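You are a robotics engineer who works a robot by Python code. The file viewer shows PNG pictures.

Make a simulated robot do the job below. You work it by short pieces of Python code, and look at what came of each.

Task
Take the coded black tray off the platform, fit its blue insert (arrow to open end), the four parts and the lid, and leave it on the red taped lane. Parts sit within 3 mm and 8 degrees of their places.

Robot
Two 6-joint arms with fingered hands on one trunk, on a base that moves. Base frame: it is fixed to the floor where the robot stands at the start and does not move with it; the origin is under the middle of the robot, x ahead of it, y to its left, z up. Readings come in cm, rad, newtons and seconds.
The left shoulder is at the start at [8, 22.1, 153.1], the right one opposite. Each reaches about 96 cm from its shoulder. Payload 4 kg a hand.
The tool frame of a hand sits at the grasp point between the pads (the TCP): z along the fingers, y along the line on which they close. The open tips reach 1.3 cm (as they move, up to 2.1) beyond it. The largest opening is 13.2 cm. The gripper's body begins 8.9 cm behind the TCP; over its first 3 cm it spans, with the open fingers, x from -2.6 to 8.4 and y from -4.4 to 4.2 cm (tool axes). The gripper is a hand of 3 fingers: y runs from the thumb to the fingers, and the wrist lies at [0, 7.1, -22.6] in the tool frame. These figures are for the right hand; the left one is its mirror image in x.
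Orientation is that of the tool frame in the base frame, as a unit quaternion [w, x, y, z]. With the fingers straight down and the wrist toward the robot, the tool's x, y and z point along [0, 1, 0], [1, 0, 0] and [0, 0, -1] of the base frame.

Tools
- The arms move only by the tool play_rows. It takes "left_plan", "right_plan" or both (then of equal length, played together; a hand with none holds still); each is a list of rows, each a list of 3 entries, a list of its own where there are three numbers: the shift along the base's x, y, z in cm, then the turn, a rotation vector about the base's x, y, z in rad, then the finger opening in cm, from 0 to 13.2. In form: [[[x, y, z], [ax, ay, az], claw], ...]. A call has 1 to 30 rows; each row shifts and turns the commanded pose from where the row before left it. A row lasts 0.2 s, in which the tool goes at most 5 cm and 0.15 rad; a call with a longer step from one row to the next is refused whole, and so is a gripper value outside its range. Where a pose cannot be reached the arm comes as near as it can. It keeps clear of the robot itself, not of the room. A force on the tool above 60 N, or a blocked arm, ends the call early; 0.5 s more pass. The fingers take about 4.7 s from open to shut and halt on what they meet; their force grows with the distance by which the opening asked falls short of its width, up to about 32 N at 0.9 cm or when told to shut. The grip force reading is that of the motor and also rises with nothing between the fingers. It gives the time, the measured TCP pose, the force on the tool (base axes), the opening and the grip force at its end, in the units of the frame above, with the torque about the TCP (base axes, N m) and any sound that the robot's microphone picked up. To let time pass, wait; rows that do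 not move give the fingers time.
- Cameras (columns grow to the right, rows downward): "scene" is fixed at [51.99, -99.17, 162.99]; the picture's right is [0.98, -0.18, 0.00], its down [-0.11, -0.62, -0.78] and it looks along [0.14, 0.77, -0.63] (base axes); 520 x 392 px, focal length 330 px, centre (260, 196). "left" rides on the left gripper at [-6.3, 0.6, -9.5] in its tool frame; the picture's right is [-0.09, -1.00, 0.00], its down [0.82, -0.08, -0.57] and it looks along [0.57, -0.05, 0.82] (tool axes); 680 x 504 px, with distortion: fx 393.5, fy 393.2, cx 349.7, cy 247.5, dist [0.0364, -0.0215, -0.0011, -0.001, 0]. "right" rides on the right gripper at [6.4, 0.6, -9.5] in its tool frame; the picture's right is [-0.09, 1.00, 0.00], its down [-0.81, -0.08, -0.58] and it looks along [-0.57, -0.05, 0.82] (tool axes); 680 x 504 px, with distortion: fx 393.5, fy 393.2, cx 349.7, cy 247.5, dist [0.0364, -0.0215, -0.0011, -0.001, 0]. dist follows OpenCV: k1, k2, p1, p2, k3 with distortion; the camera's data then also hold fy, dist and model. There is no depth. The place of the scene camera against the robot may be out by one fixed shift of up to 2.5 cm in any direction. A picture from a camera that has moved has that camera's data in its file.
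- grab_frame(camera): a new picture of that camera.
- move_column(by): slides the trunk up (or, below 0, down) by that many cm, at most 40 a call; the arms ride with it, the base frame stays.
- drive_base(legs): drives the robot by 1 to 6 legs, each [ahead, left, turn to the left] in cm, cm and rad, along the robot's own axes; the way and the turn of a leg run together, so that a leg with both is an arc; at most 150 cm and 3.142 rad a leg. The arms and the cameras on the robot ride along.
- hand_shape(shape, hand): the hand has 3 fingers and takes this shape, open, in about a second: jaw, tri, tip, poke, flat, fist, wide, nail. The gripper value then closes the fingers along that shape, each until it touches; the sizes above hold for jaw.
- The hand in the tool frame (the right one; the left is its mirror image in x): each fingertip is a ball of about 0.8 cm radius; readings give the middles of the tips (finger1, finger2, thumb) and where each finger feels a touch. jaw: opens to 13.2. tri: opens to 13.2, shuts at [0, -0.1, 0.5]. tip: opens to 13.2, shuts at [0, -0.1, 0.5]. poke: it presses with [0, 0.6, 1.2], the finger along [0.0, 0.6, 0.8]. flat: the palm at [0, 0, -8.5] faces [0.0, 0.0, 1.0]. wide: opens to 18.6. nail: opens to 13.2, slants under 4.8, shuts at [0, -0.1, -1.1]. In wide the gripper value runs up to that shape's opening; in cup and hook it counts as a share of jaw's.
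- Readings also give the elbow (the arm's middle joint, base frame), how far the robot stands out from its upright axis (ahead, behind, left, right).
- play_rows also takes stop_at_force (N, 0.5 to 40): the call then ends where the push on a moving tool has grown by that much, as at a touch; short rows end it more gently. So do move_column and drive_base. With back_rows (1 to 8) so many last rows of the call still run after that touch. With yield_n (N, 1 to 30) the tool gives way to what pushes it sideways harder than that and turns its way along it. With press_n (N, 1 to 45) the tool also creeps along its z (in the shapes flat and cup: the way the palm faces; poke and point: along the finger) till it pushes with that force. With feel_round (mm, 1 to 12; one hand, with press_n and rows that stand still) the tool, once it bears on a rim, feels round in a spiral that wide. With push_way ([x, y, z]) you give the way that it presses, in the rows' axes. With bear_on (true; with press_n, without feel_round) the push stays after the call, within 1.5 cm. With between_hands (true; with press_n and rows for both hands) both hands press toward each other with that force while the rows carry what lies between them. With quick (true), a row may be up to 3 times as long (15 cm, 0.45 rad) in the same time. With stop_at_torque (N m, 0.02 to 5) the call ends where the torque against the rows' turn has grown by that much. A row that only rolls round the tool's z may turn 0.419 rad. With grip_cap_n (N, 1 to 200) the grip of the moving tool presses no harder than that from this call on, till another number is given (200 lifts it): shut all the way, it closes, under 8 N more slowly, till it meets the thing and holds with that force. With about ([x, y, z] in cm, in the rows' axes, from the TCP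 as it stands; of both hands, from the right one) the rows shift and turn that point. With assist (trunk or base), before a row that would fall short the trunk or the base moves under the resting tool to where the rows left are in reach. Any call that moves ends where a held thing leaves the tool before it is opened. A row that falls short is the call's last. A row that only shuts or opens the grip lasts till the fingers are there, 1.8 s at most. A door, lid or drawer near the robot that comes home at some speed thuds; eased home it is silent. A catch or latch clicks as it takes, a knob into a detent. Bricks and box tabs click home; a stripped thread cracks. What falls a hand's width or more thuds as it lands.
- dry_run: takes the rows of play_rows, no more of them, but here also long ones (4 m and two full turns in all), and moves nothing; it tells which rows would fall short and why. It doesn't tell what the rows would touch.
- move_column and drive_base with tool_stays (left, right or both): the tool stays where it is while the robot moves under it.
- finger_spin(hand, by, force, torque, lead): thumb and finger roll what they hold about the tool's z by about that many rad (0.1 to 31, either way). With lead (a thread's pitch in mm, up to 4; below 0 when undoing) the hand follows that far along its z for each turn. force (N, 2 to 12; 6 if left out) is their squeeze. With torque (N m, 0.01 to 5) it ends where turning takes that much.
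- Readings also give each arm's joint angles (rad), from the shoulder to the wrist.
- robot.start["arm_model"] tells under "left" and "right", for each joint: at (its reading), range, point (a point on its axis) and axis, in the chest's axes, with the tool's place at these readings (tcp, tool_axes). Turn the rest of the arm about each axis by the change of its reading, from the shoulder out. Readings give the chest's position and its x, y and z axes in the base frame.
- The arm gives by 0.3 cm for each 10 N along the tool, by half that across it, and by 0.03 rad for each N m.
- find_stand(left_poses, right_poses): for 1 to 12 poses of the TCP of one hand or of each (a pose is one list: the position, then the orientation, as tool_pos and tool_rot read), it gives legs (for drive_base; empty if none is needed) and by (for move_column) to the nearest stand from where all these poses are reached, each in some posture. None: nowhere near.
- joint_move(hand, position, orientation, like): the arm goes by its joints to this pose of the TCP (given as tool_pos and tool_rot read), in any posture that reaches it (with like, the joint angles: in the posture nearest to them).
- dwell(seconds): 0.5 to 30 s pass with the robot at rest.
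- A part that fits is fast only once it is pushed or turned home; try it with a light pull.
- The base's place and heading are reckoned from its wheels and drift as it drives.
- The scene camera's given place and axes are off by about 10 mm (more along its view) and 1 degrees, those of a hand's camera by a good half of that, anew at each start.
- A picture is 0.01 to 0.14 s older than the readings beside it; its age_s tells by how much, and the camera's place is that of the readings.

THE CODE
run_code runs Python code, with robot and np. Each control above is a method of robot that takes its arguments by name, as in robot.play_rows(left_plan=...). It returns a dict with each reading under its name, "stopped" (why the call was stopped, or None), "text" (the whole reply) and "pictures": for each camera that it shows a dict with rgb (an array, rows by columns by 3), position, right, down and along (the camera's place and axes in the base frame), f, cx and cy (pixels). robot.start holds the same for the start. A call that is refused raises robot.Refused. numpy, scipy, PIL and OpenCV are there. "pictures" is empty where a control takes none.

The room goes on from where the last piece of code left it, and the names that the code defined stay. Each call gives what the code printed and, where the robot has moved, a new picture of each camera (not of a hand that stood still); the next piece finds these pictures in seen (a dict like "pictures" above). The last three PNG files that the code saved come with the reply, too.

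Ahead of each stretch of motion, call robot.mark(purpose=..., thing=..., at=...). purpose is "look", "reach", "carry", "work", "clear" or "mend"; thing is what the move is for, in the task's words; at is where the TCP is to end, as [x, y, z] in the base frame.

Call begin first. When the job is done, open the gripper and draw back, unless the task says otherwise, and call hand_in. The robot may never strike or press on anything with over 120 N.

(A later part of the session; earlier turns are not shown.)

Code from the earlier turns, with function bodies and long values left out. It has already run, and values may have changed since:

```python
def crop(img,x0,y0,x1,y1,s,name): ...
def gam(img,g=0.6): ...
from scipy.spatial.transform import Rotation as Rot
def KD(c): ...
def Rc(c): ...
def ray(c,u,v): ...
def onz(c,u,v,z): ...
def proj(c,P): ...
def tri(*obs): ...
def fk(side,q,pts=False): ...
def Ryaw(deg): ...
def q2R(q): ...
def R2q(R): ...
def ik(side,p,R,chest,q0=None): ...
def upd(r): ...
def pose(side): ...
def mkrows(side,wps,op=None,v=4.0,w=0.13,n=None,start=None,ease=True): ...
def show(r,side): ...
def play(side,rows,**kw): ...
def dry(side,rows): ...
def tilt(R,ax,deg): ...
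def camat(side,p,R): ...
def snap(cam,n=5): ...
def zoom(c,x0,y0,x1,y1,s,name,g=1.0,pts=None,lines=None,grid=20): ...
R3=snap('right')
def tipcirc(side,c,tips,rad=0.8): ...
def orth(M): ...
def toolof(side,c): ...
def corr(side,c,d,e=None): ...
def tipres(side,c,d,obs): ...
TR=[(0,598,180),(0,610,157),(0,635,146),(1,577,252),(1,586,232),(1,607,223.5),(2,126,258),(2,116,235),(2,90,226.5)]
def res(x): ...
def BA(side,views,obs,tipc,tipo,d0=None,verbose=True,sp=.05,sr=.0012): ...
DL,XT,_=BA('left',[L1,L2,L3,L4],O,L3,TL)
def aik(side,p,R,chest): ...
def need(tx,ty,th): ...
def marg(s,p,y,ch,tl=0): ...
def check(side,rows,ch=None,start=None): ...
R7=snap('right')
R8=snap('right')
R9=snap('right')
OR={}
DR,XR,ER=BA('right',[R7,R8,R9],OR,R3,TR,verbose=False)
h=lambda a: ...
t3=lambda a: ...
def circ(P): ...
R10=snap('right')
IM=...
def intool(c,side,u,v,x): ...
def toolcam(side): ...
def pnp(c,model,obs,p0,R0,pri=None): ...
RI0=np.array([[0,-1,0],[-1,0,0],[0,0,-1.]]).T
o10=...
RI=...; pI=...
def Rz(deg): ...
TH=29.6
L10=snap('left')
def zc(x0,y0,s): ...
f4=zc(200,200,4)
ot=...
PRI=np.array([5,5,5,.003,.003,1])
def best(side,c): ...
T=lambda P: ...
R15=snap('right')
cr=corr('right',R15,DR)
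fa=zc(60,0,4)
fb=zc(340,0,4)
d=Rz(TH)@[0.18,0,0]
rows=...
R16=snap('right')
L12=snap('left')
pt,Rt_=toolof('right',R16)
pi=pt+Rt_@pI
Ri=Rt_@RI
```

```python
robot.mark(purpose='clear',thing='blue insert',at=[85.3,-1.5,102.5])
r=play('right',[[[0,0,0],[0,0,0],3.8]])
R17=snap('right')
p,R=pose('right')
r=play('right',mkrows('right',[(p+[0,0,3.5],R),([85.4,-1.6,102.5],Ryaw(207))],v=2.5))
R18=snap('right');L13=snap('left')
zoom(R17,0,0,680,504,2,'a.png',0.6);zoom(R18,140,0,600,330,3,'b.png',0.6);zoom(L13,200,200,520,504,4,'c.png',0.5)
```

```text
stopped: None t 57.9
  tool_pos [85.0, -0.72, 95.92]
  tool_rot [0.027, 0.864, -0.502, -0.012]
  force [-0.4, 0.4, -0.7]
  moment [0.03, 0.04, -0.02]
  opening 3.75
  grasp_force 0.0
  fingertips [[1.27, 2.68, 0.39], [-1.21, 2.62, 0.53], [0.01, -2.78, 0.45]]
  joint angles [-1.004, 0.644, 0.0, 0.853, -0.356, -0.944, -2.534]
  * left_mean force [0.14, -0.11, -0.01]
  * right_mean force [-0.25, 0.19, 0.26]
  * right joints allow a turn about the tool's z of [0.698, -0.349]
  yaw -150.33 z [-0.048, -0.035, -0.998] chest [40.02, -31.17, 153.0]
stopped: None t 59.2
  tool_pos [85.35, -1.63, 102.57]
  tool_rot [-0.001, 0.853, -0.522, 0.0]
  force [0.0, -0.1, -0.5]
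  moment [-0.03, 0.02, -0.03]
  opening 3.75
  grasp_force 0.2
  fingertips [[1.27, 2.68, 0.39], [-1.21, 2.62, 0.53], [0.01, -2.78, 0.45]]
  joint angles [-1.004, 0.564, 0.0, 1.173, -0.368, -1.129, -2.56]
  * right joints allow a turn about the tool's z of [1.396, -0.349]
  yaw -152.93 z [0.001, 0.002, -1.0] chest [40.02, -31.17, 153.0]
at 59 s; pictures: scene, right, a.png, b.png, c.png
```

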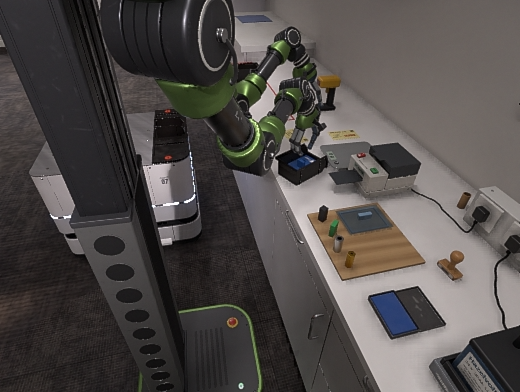

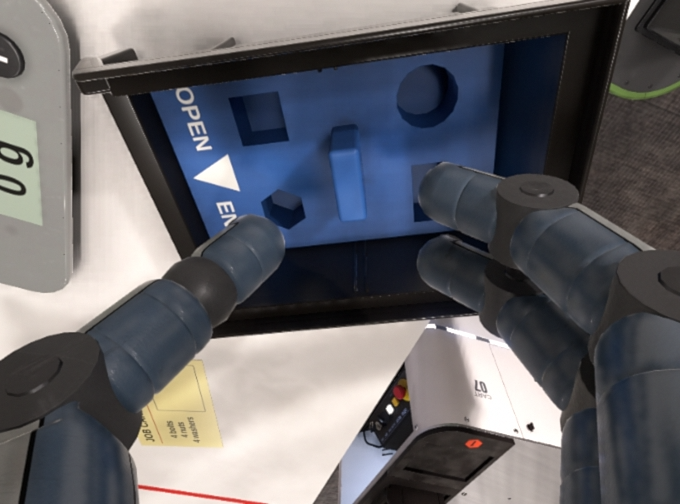

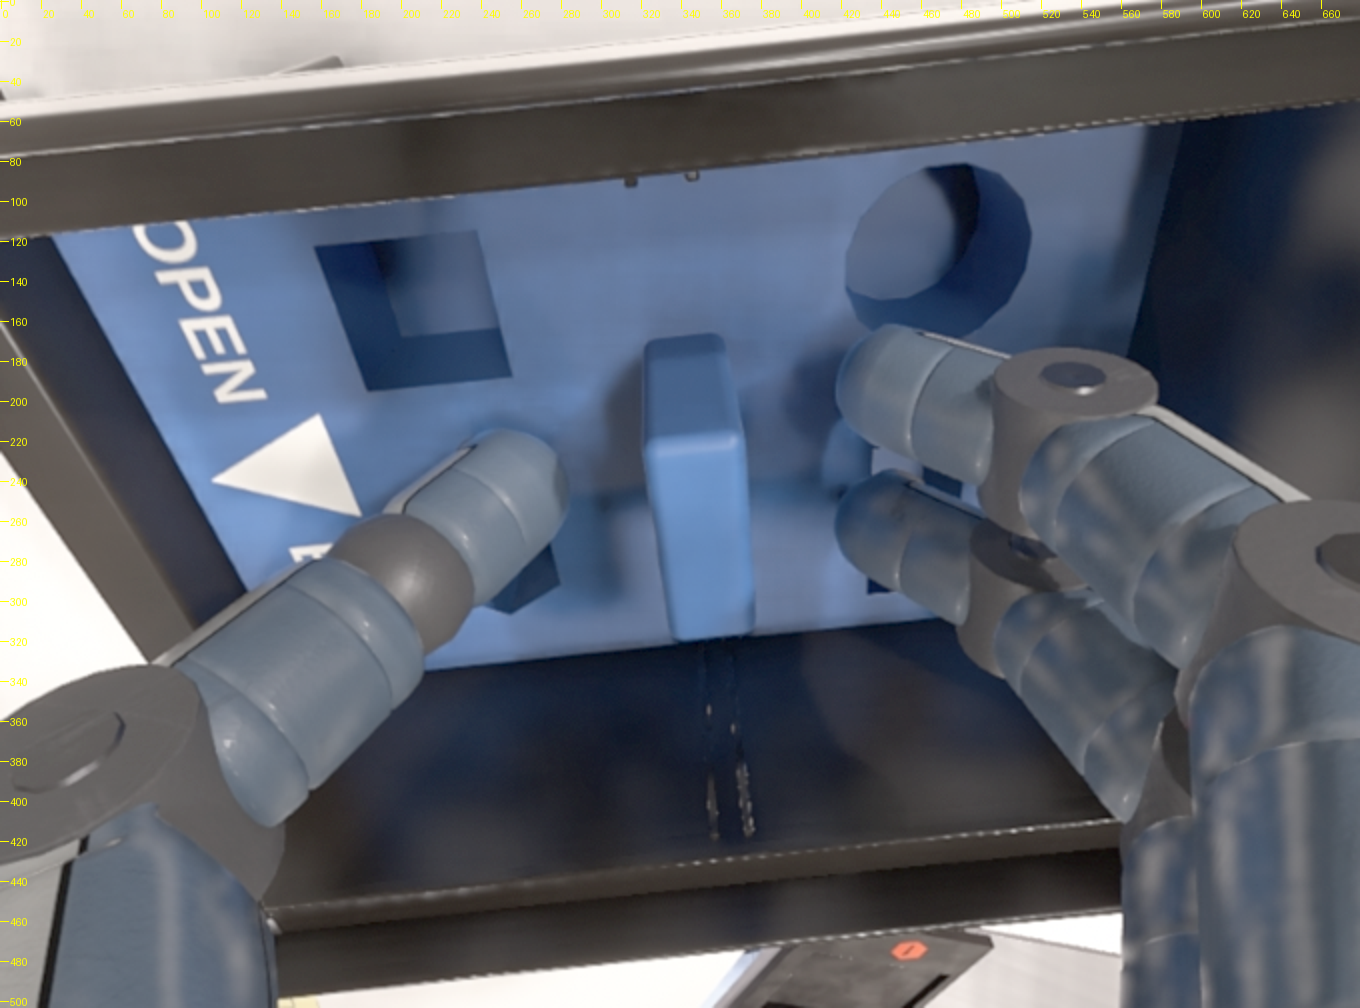

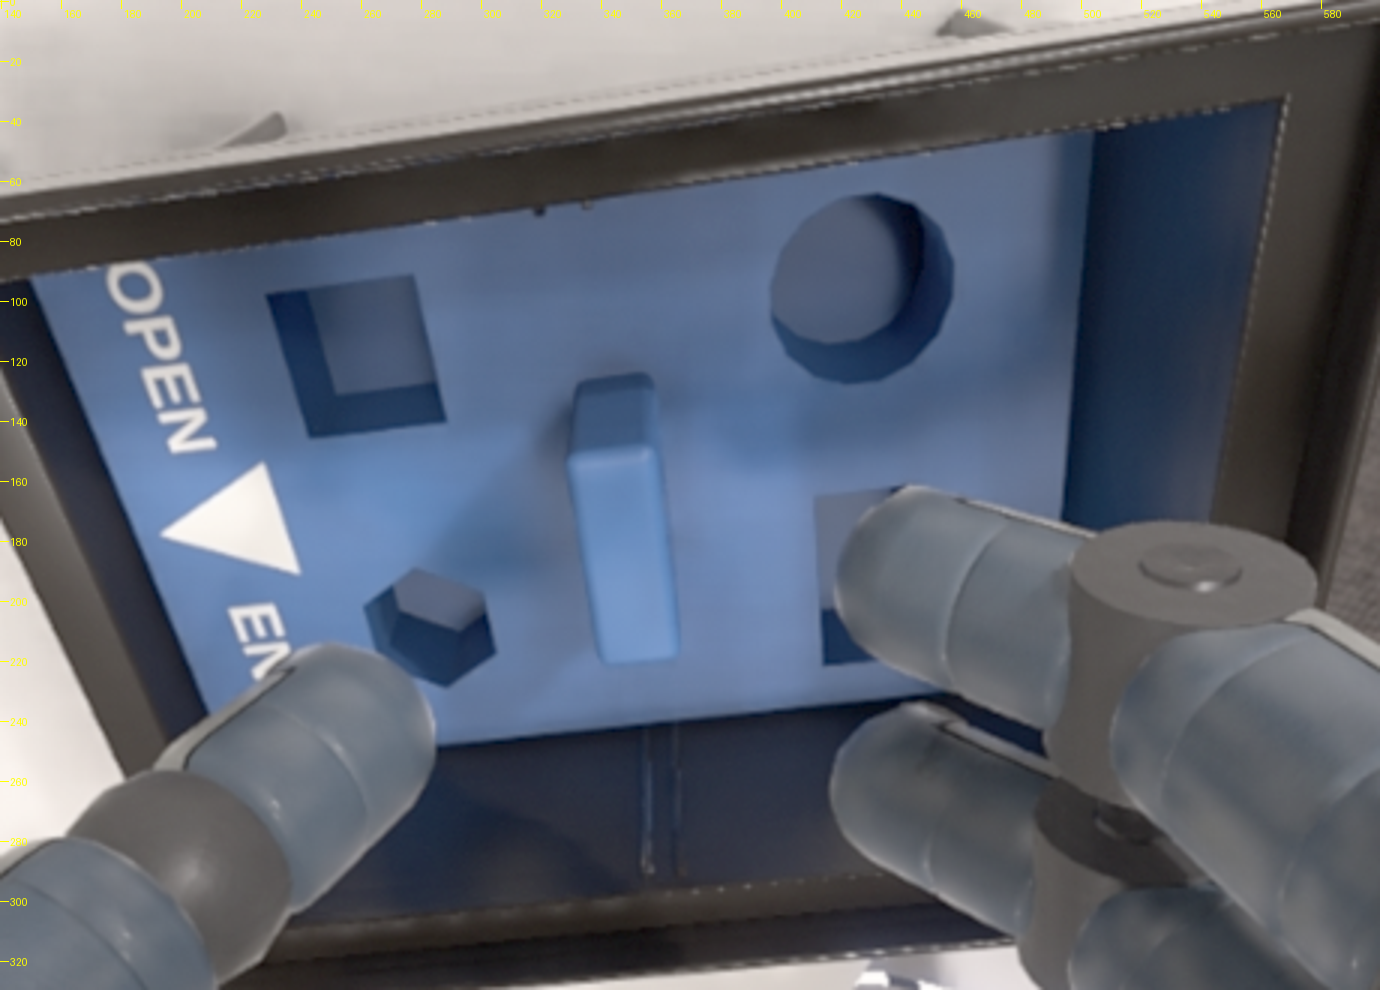

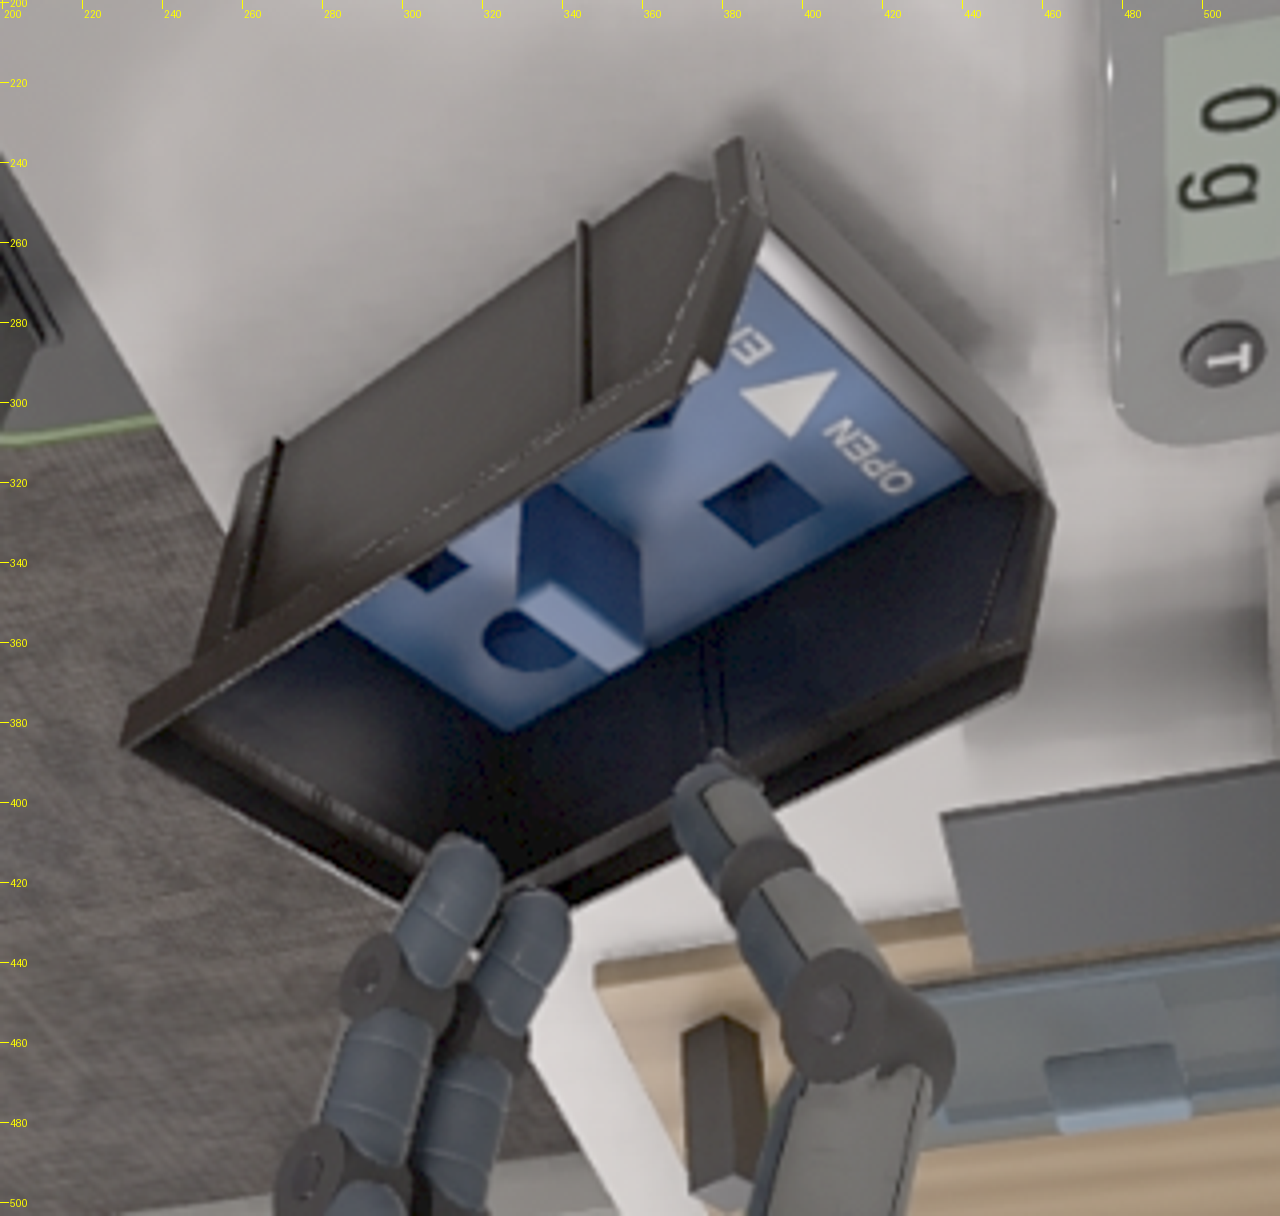

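```python
for i in range(6):
    a=np.radians(-90-60*i);IM['hx%d'%i]=(3.56+1.15*np.cos(a),2.24+1.15*np.sin(a),0)
o17={k:h(v) for k,v in dict(arr0=(212,481),arr1=(319,413),arr2=(362,517),sq0=(314,247),sq1=(477,230),sq2=(512,376),sq3=(367,391),hx2=(560,584),hx3=(511,614),sl3=(868,594)).items()}
f3=zc(140,0,3)
o18={k:f3(v) for k,v in dict(arr0=(159,536),arr1=(264,460),arr2=(301,576),sq0=(266,294),sq1=(414,274),sq2=(446,421),sq3=(309,438),hx0=(416,567),hx1=(485,591),hx2=(496,651),hx3=(446,688),hx5=(362,606),sl0=(815,496),sl3=(824,666)).items()}
for c,o in ((R17,o17),(R18,o18)):
    for pr in (None,PRI):
        q=pnp(corr('right',c,DR),IM,o,pi,Rz(TH),pr);print(q[0],q[2],q[3])
IP,IR=q[0],q[1]
print('ledge corner',[IR.T@(onz(corr('right',R18,DR),*f3((1288,96)),z)-IP) for z in (98.3,98.5)])
K=np.array([XR['k%d'%i] for i in range(4)]);kc=K.mean(0);print(kc)
robot.mark(purpose='reach',thing='black square part',at=[kc[0],kc[1],97.1])
rows=mkrows('right',[([86,-14,103.5],Ryaw(165)),([kc[0],kc[1],100.8],Ryaw(119.5))],op=4.4,v=3.5,w=0.14);check('right',rows);dry('right',rows)
```

```text
[85.1  -0.83 94.25] [0.34 0.22 0.07] 0.7295572206590419
[85.09 -0.84 94.27] [ 0.01  0.02 -0.02] 0.6503702985959449
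[85.29 -0.77 94.18] [0.96 0.27 0.13] 0.4931519490700141
[85.29 -0.78 94.23] [0.03 0.   0.05] 0.4760992987820477
ledge corner [array([-7.12, -4.63,  4.08]), array([-7.03, -4.66,  4.28])]
[ 84.3  -27.98  97.49]
right 12 [0.49 0.59 0.67 0.59 0.51 0.44 0.36 0.29 0.22 0.15 0.09 0.06]
every row is in reach
right fingertips at the last pose, as now bent (base frame): [[82.1, -26.2, 100.4], [84.2, -25.0, 100.4], [85.8, -30.4, 100.5]]
at 59 s; pictures: scene
```

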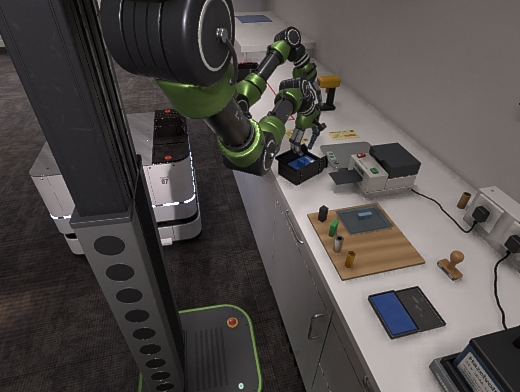

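```python
zoom(R18,440,20,640,200,6,'a.png',0.5);zoom(R18,60,40,260,280,5,'b.png',0.5);zoom(L13,270,330,370,440,10,'c.png',0.4,grid=10)
cl=corr('left',L13,DL)
oi={k:f4(v) for k,v in dict(i_br=(510,732),arr0=(838,369),arr1=(791,439),arr2=(739,392),sq0=(824,507),sq3=(771,461),sq2=(701,503),sq1=(756,549),sl1=(428,591),sl0=(471,565)).items()}
q=pnp(cl,IM,oi,IP,IR,np.array([5,5,.1,.003,.003,1]));print(q[0],q[2],q[3])
for dz in (3.9,4.1,4.3): print(dz,[q[1].T@(onz(cl,*f4(a),q[0][2]+dz+e)-q[0]) for a,e in (((492,889),0),((121,746),.9),((484,953),.9),((690,392),.9),((1020,689),.9))])
for dz in (3.9,4.1,4.3): print(dz,'R',[IR.T@(onz(corr('right',R18,DR),*f3(a),IP[2]+dz)-IP) for a in ((1288,96),(1212,500),(539,205),(587,199),(420,910),(880,875))])
```

```text
[85.35 -0.71 94.2 ] [ 0.02 -0.03  0.19] 0.33426800328412254
3.9 [array([-7.26, -4.88,  3.91]), array([-8.29,  5.42,  4.8 ]), array([-8.23, -5.69,  4.81]), array([7.17, 5.22, 4.79]), array([ 7.04, -5.79,  4.8 ])]
4.1 [array([-7.02, -4.65,  4.11]), array([-8.04,  5.57,  5.  ]), array([-7.97, -5.43,  5.01]), array([7.28, 5.36, 4.99]), array([ 7.15, -5.53,  5.  ])]
4.3 [array([-6.79, -4.41,  4.31]), array([-7.78,  5.72,  5.2 ]), array([-7.71, -5.18,  5.21]), array([7.39, 5.51, 5.19]), array([ 7.25, -5.28,  5.2 ])]
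3.9 R [array([-7.2, -4.6,  3.9]), array([-7.11, -0.36,  3.9 ]), array([ 0.23, -4.63,  3.9 ]), array([-0.27, -4.62,  3.9 ]), array([3.81, 4.91, 3.9 ]), array([-3.15,  5.11,  3.9 ])]
4.1 R [array([-7.11, -4.63,  4.1 ]), array([-7.02, -0.46,  4.1 ]), array([ 0.21, -4.67,  4.1 ]), array([-0.28, -4.66,  4.1 ]), array([3.74, 4.73, 4.1 ]), array([-3.11,  4.92,  4.1 ])]
4.3 R [array([-7.02, -4.67,  4.3 ]), array([-6.93, -0.57,  4.3 ]), array([ 0.19, -4.71,  4.3 ]), array([-0.29, -4.7 ,  4.3 ]), array([3.66, 4.55, 4.3 ]), array([-3.08,  4.74,  4.3 ])]
at 59 s; pictures: a.png, b.png, c.png
```

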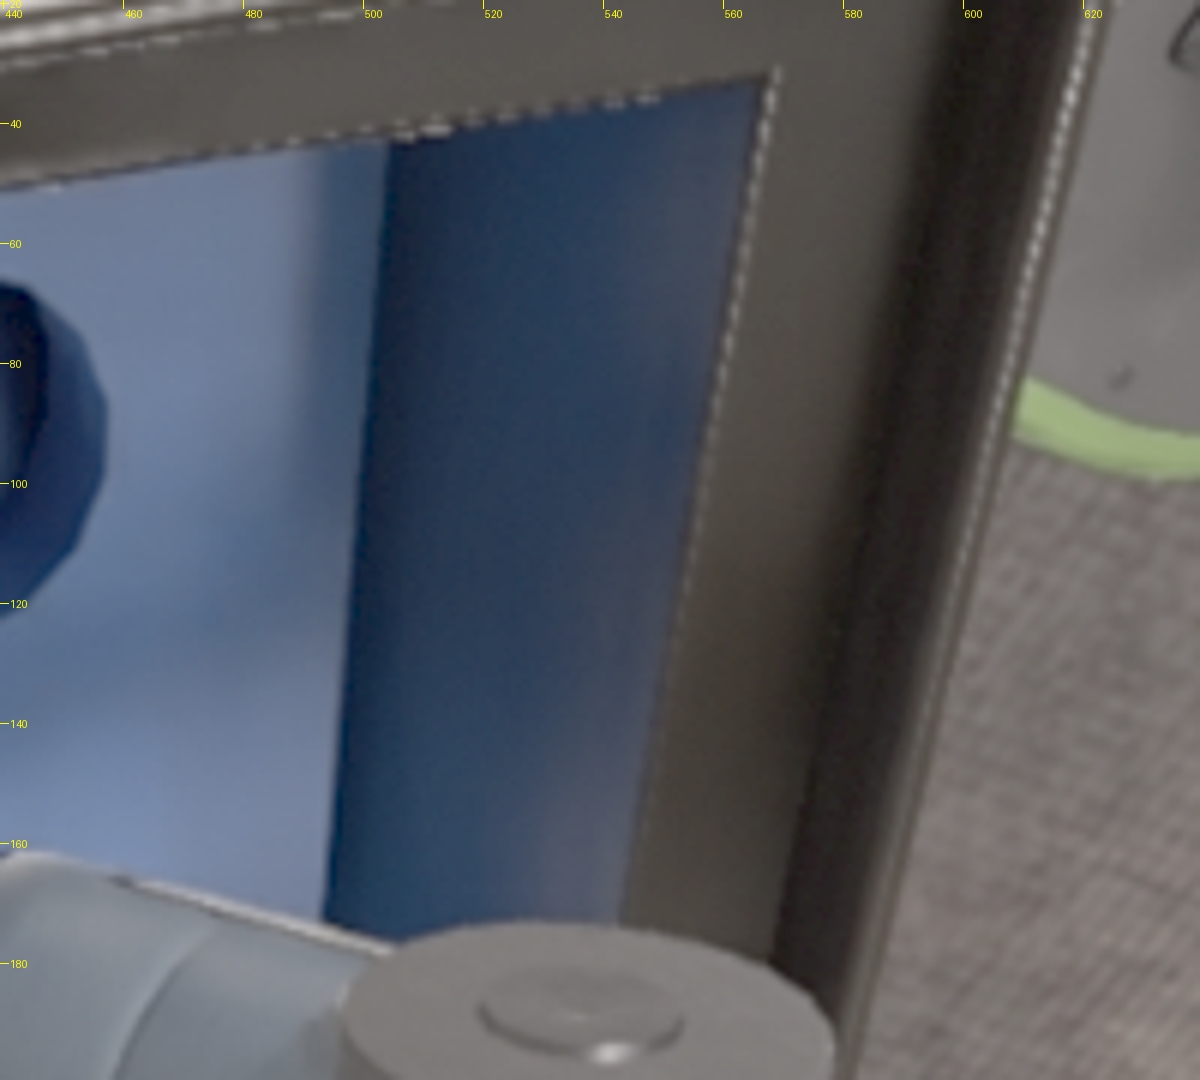

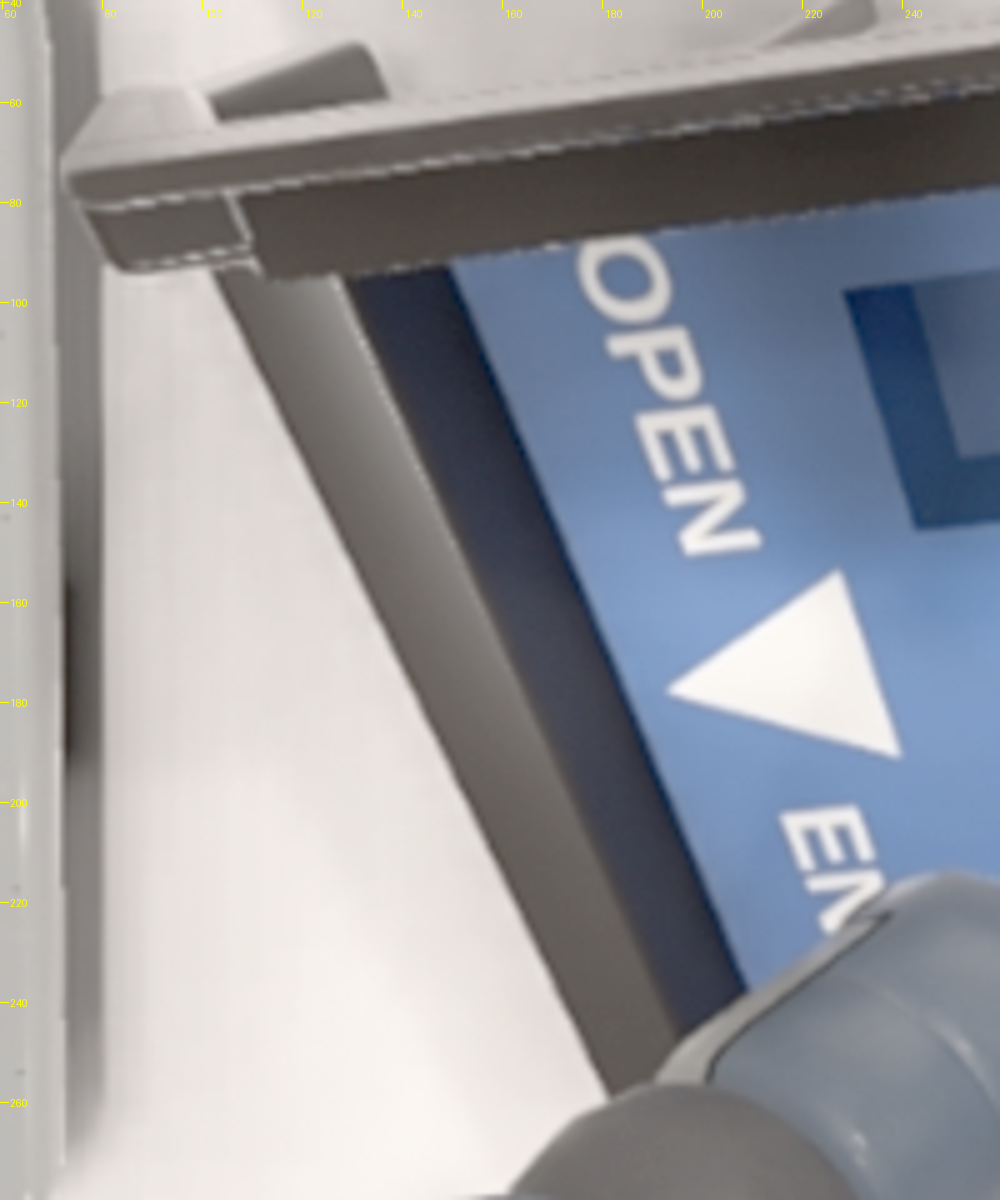

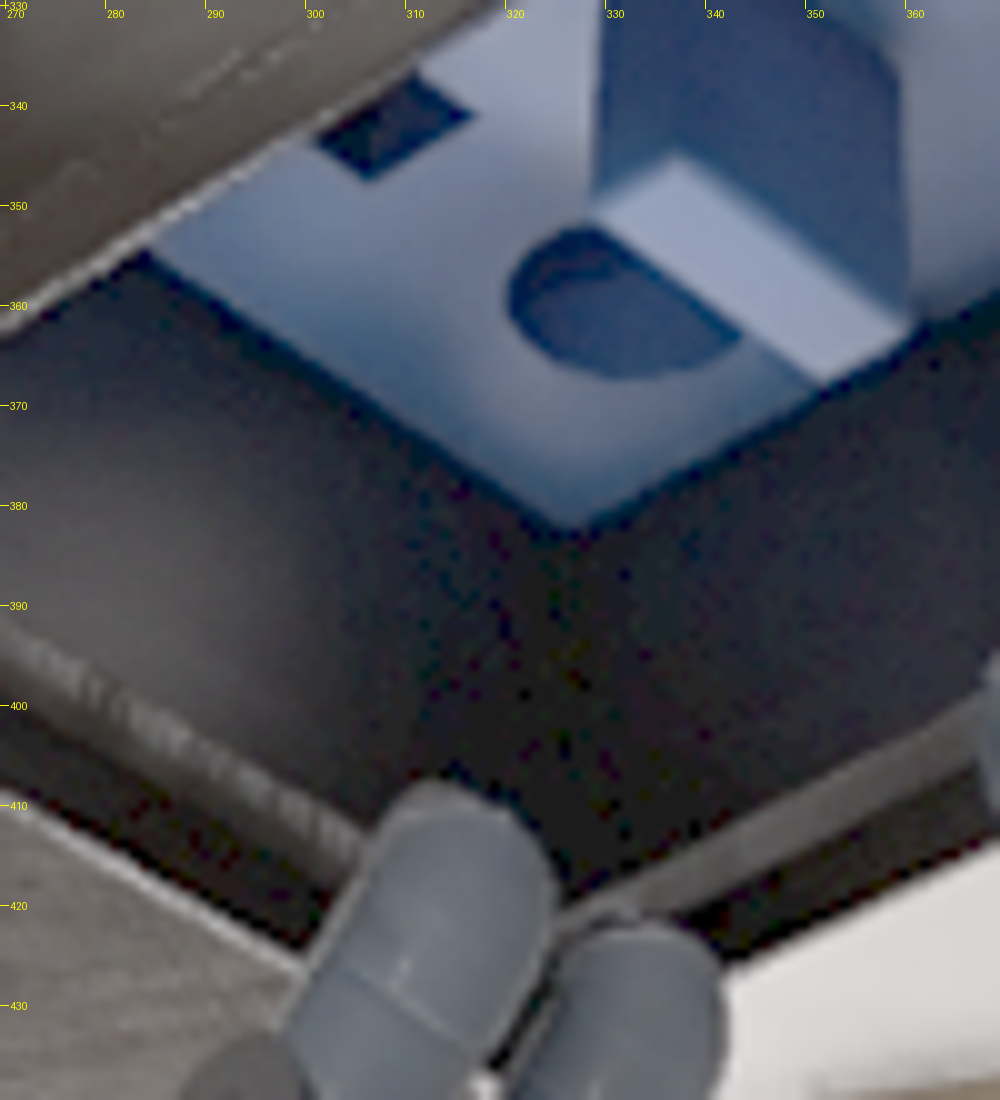

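```python
r=play('right',rows);R19=snap('right')
cr=corr('right',R19,DR)
zoom(R19,200,60,540,330,4,'a.png',0.6,pts=proj(cr,[XR[k] for k in ('k0','k1','k2','k3','k0b','k3b','b1')]))
```

```text
stopped: None t 62.1
  tool_pos [84.34, -27.92, 100.95]
  tool_rot [-0.001, -0.254, 0.967, 0.0]
  force [-0.6, -0.1, 0.0]
  moment [0.03, 0.0, -0.01]
  opening 4.32
  grasp_force 0.1
  fingertips [[1.15, 3.03, 0.48], [-1.22, 2.95, 0.48], [0.03, -3.06, 0.38]]
  joint angles [-0.768, 0.22, 0.0, 1.642, -0.735, -1.953, -1.574]
  * right joints allow a turn about the tool's z of [0.0, -1.396]
  yaw 119.43 z [-0.002, -0.001, -1.0] chest [40.01, -31.31, 153.08]
at 62 s; pictures: scene, right, a.png
```

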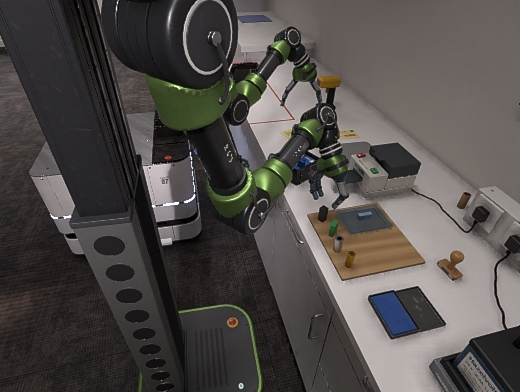

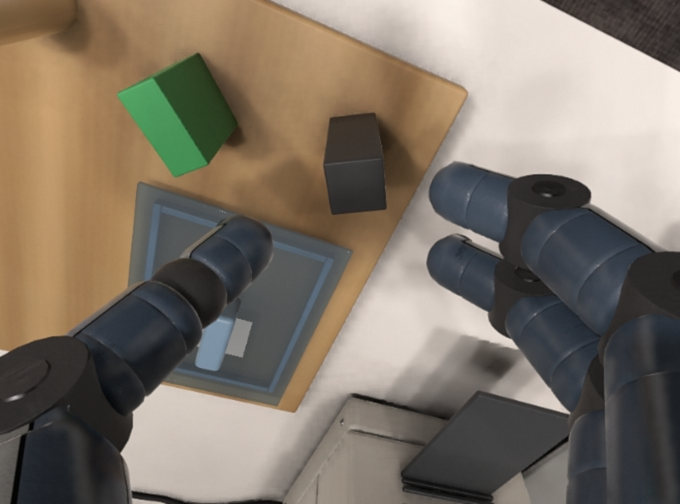

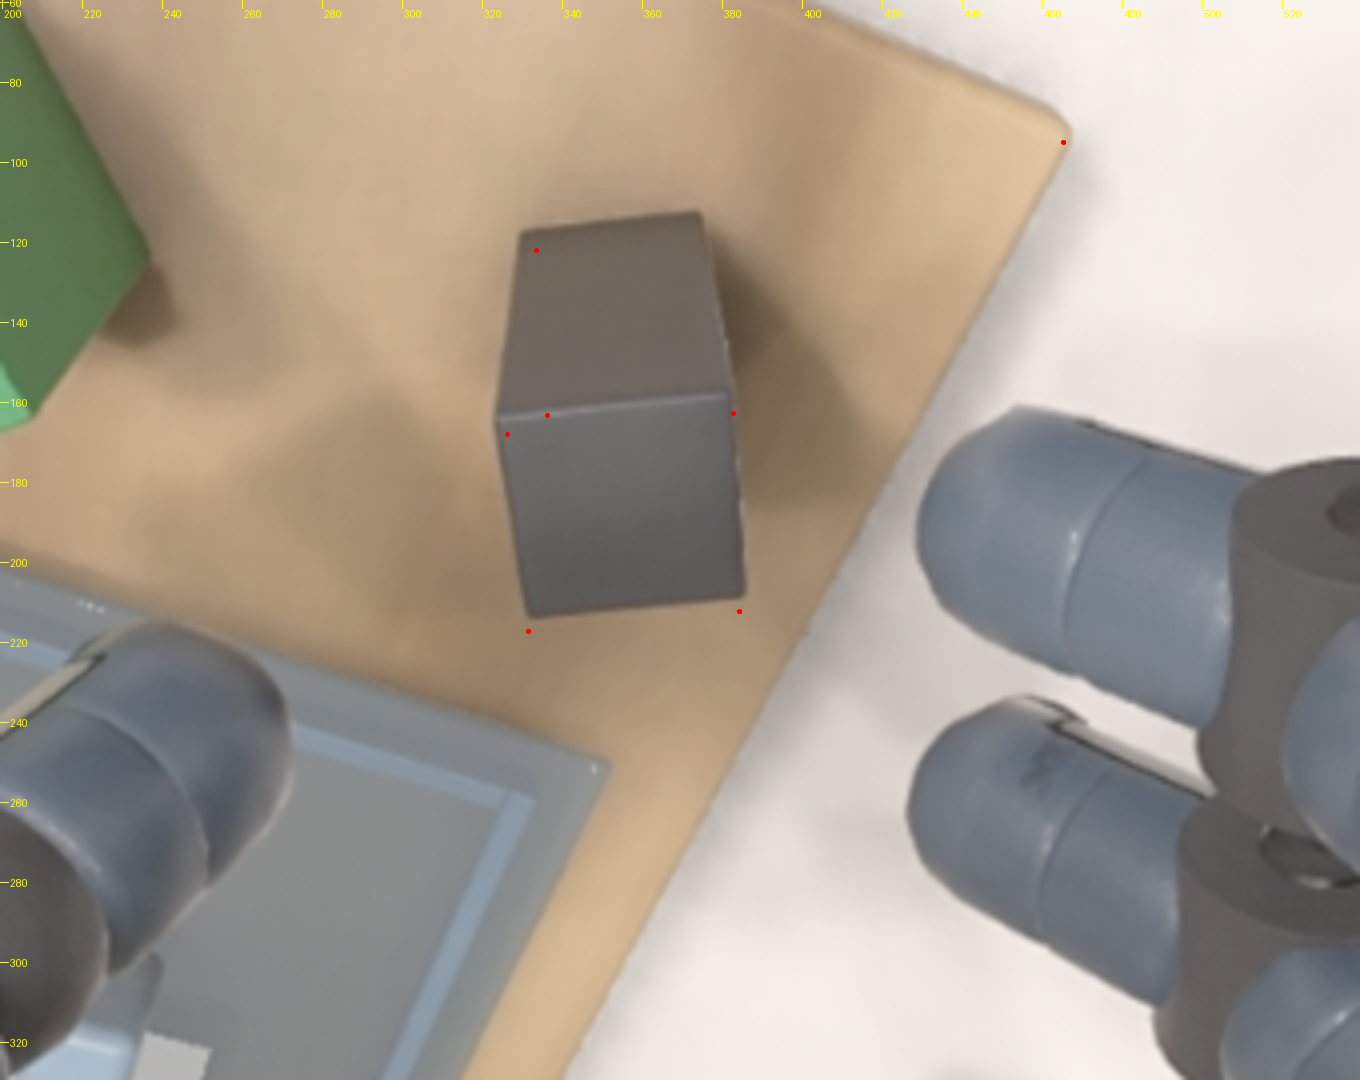

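```python
f=zc(200,60,4)
for k,a in dict(k0=(495,418),k1=(730,393),k2=(747,597),k3=(528,619),k0b=(520,231),b1=(1074,132),l_bl=(612,764)).items(): OR[k][3]=f(a)
for k in ('i_fr','i_br','arr0','arr1','arr2','sq0','sq1','sq2','sq3'): OR[k][4]=o10[k]
OR['b2'][4]=h((467,925));OR['scr1'][4]=h((531,995));OR['l_fl'][4]=h((499,923));OR['l_bl'][4]=h((981,888))
zoom(R19,90,30,390,430,3,'a.png',0.8)
```

```text
at 62 s; pictures: a.png
```

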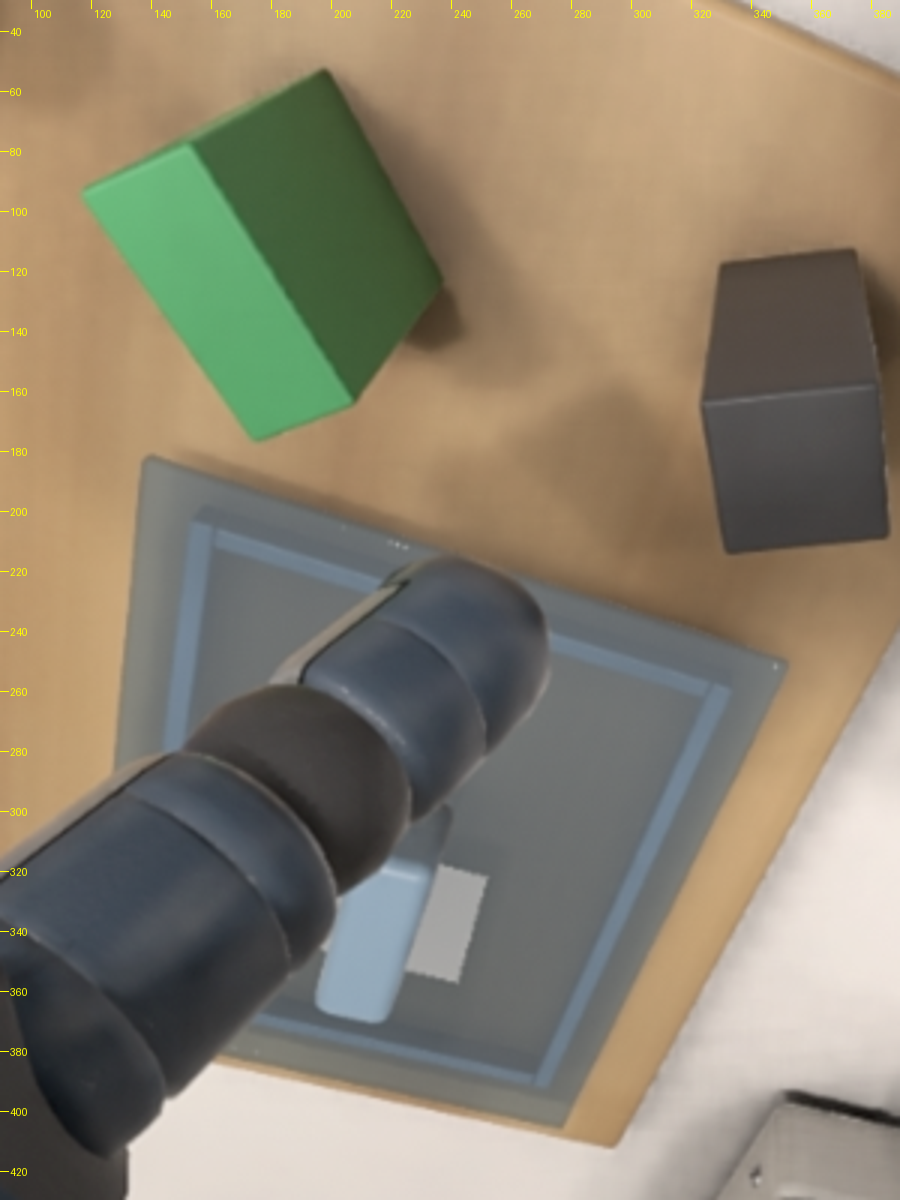

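```python
f=zc(90,30,3)
for k,a in dict(g0=(80,192),g1=(188,143),g2=(355,404),g3=(256,442),l_br=(144,455),l_fl=(566,1128),b2=(616,1148),scr1=(756,1176)).items(): OR[k][3]=f(a)
VR=[R7,R8,R9,R19,R10]
DR2,XR2,ER2=BA('right',VR,OR,R3,TR,verbose=False,sp=.07,sr=.0015);print(ER2[:,:3])
for k in XR2:
    if k[0] in 'kgblh' and k[:2]!='hx' or k in('steel','i_br','i_fr','i_fl','i_bl','sq0','sq2'): print(k,XR2[k])
```

```text
[-0.2  -0.17  0.71] [-0.22  0.38 -0.44] cost 56.70048301262036 363
[[-0.01 -0.05 -0.04]
 [-0.01  0.    0.08]
 [-0.02  0.05  0.01]
 [ 0.05  0.02 -0.03]
 [-0.01 -0.02 -0.01]]
i_br [ 89.68 -46.98  94.99]
i_bl [ 89.59 -37.98  95.02]
i_fl [103.98 -37.69  94.74]
i_fr [103.97 -46.8   94.9 ]
sq0 [100.87 -45.58  94.79]
sq2 [ 98.71 -43.59  95.03]
b1 [ 80.59 -24.53  92.58]
b2 [105.15 -23.06  92.57]
b3 [106.69 -48.63  92.53]
l_br [ 89.95 -36.02  93.35]
l_bl [ 89.33 -25.7   93.47]
l_fl [103.53 -24.79  93.44]
l_fr [104.15 -35.19  93.41]
brass [ 85.31 -46.22  97.4 ]
steel [ 84.28 -40.42  97.21]
g0 [ 84.7  -35.84  96.92]
g1 [ 83.75 -34.9   96.99]
g2 [ 85.75 -32.78  97.07]
g3 [ 86.71 -33.71  97.  ]
g0b [ 84.69 -35.92  92.9 ]
g3b [ 86.68 -33.74  92.68]
k0 [ 83.89 -29.32  97.52]
k1 [ 82.9  -27.68  97.54]
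k2 [ 84.48 -26.7   97.59]
k3 [ 85.47 -28.36  97.61]
k0b [ 83.85 -29.32  92.79]
k3b [ 85.48 -28.32  92.77]
h0 [ 84.62 -47.01  97.32]
h1 [ 84.29 -46.05  97.47]
h2 [ 84.94 -45.24  97.44]
h3 [ 85.97 -45.42  97.42]
h4 [ 86.31 -46.4   97.37]
h5 [ 85.64 -47.18  97.28]
h0b [ 84.58 -47.04  92.88]
at 62 s; pictures: none, as the robot has not moved
```

```python
DR=DR2;XR=XR2
K=np.array([XR['k%d'%i] for i in range(4)]);kc=K.mean(0)
p0,R0_=toolof('right',R19);p0=p0+ER2[3,:3]
r=play('right',mkrows('right',[([kc[0],kc[1],97.15],Ryaw(121.2))],op=3.2,v=1.2,start=(p0,R0_)))
R20=snap('right');print(toolof('right',R20)[0])
zoom(R20,200,100,540,370,4,'a.png',0.6,pts=proj(corr('right',R20,DR),K))
```

```text
stopped: None t 63.5
  tool_pos [84.26, -28.02, 97.11]
  tool_rot [-0.004, -0.268, 0.963, -0.001]
  force [0.1, -0.1, 0.5]
  moment [0.0, -0.03, 0.02]
  opening 3.2
  grasp_force 0.1
  fingertips [[1.17, 2.39, 0.48], [-1.29, 2.31, 0.63], [0.01, -2.48, 0.37]]
  joint angles [-0.773, 0.208, 0.0, 1.552, -0.714, -1.866, -1.522]
  * right joints allow a turn about the tool's z of [0.175, -1.396]
  yaw 121.10 z [-0.007, -0.004, -1.0] chest [40.01, -31.3, 153.08]
[ 84.37 -27.86  97.23]
at 63 s; pictures: scene, right, a.png
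```

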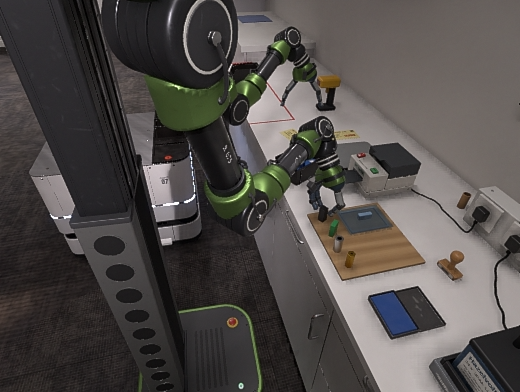

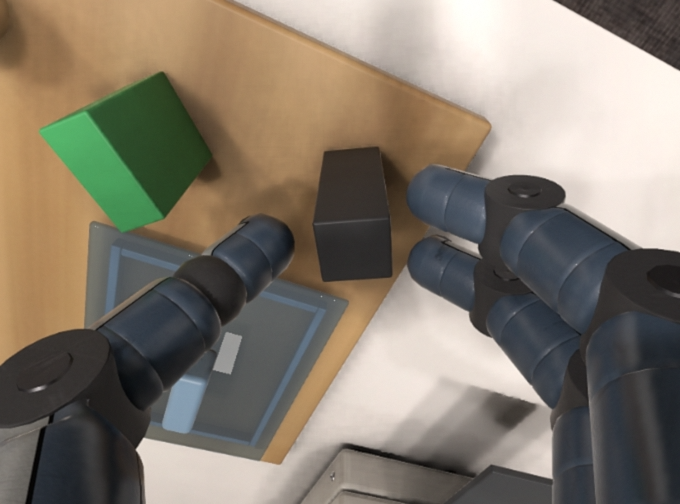

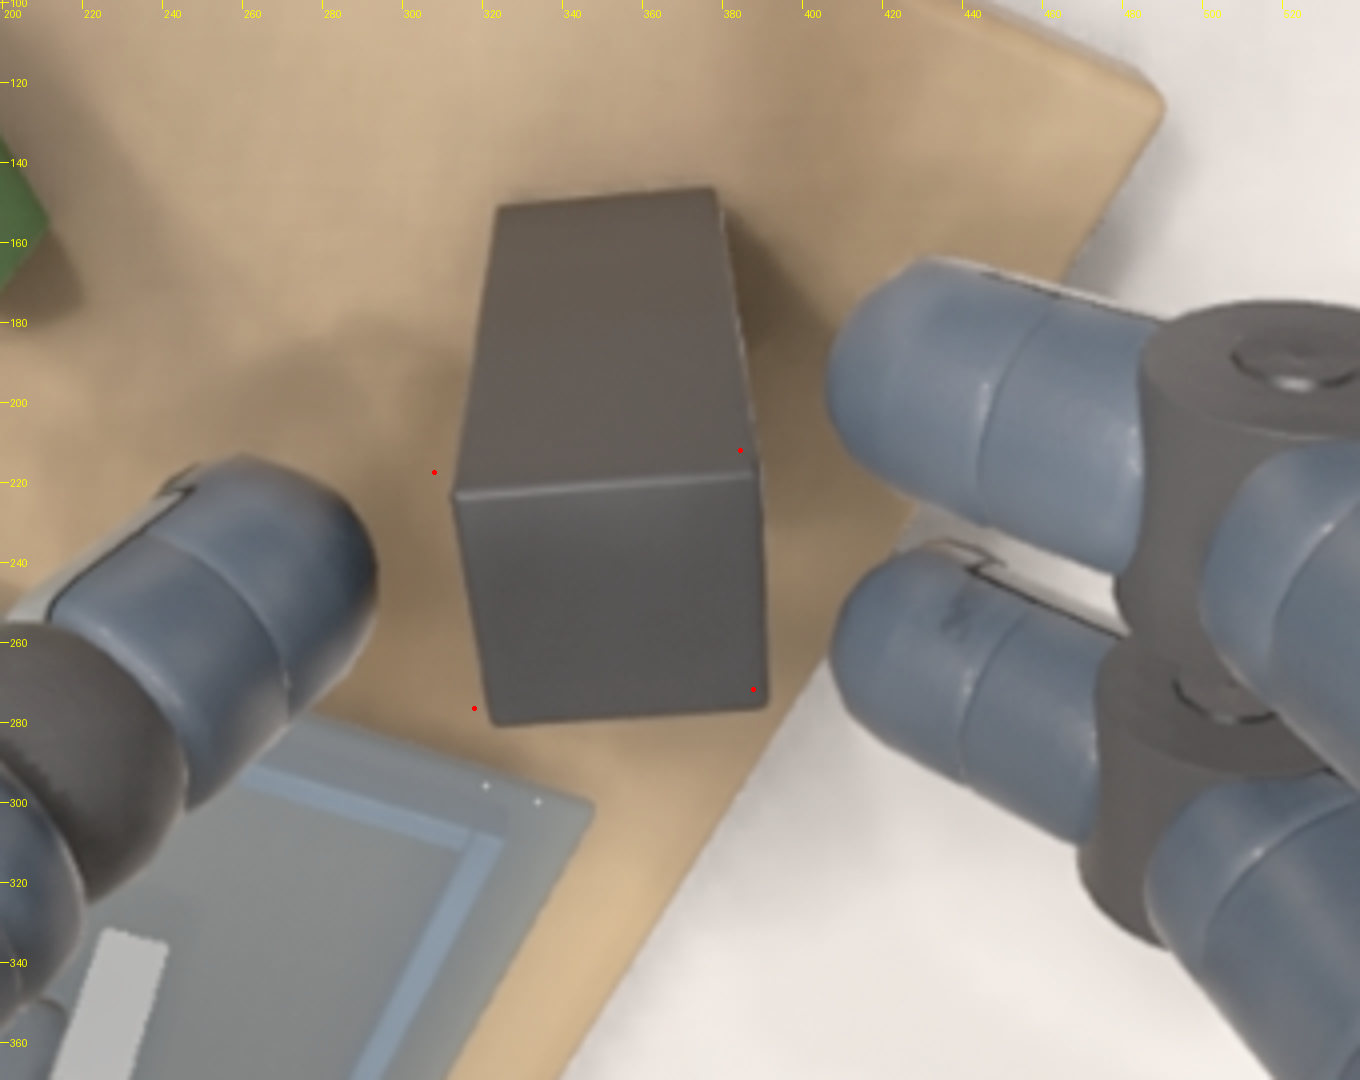

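```python
def box(a,b,H):
    # part frame: u toward the thumb, v away from the camera, z up, origin in the middle of the top
    m={'0':(a/2,-b/2,0),'1':(-a/2,-b/2,0),'2':(-a/2,b/2,0),'3':(a/2,b/2,0)}
    m.update({k+'b':(v[0],v[1],-H) for k,v in list(m.items())});return m
KM=box(1.89,1.89,4.9);f=zc(200,100,4)
o={k:f(a) for k,a in {'0':(451,497),'1':(760,472),'2':(769,707),'3':(491,727),'0b':(497,206),'1b':(716,187)}.items()}
print(pnp(toolcam('right'),KM,o,[0,0,-.4],RI0)[::2],pnp(toolcam('right'),KM,o,[0,0,-.4],RI0,np.array([5,5,5,.01,.01,1]))[::2])
r=play('right',[[[0,0,0],[0,0,0],0]]*2,grip_cap_n=8);R21=snap('right')
zoom(R21,200,100,540,370,4,'a.png',0.6)
```

```text
(array([ 0.16,  0.06, -0.46]), array([-0.34, -0.69, -0.53])) (array([ 0.14,  0.06, -0.44]), array([-0.25, -0.44, -0.45]))
stopped: None t 65.1
  tool_pos [84.24, -27.99, 97.13]
  tool_rot [-0.003, -0.268, 0.963, -0.001]
  force [0.6, 0.7, -0.2]
  moment [0.02, -0.01, -0.03]
  opening 1.72
  grasp_force 5.4
  fingertips [[1.24, 1.71, 0.42], [-1.24, 1.56, 0.53], [0.04, -1.59, 0.32]]
  joint angles [-0.775, 0.208, 0.0, 1.552, -0.714, -1.866, -1.522]
  * left_mean force [0.13, -0.18, -0.02]
  * right_mean force [0.1, 0.08, 0.17]
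  * right_touch [[0.87, 1.19, 0.54], [-1.12, 1.02, 0.49], [-0.02, -0.97, 0.37]]
  * right joints allow a turn about the tool's z of [0.175, -1.396]
  yaw 121.10 z [-0.005, -0.004, -1.0] chest [40.01, -31.29, 153.08]
at 65 s; pictures: scene, right, a.png
```

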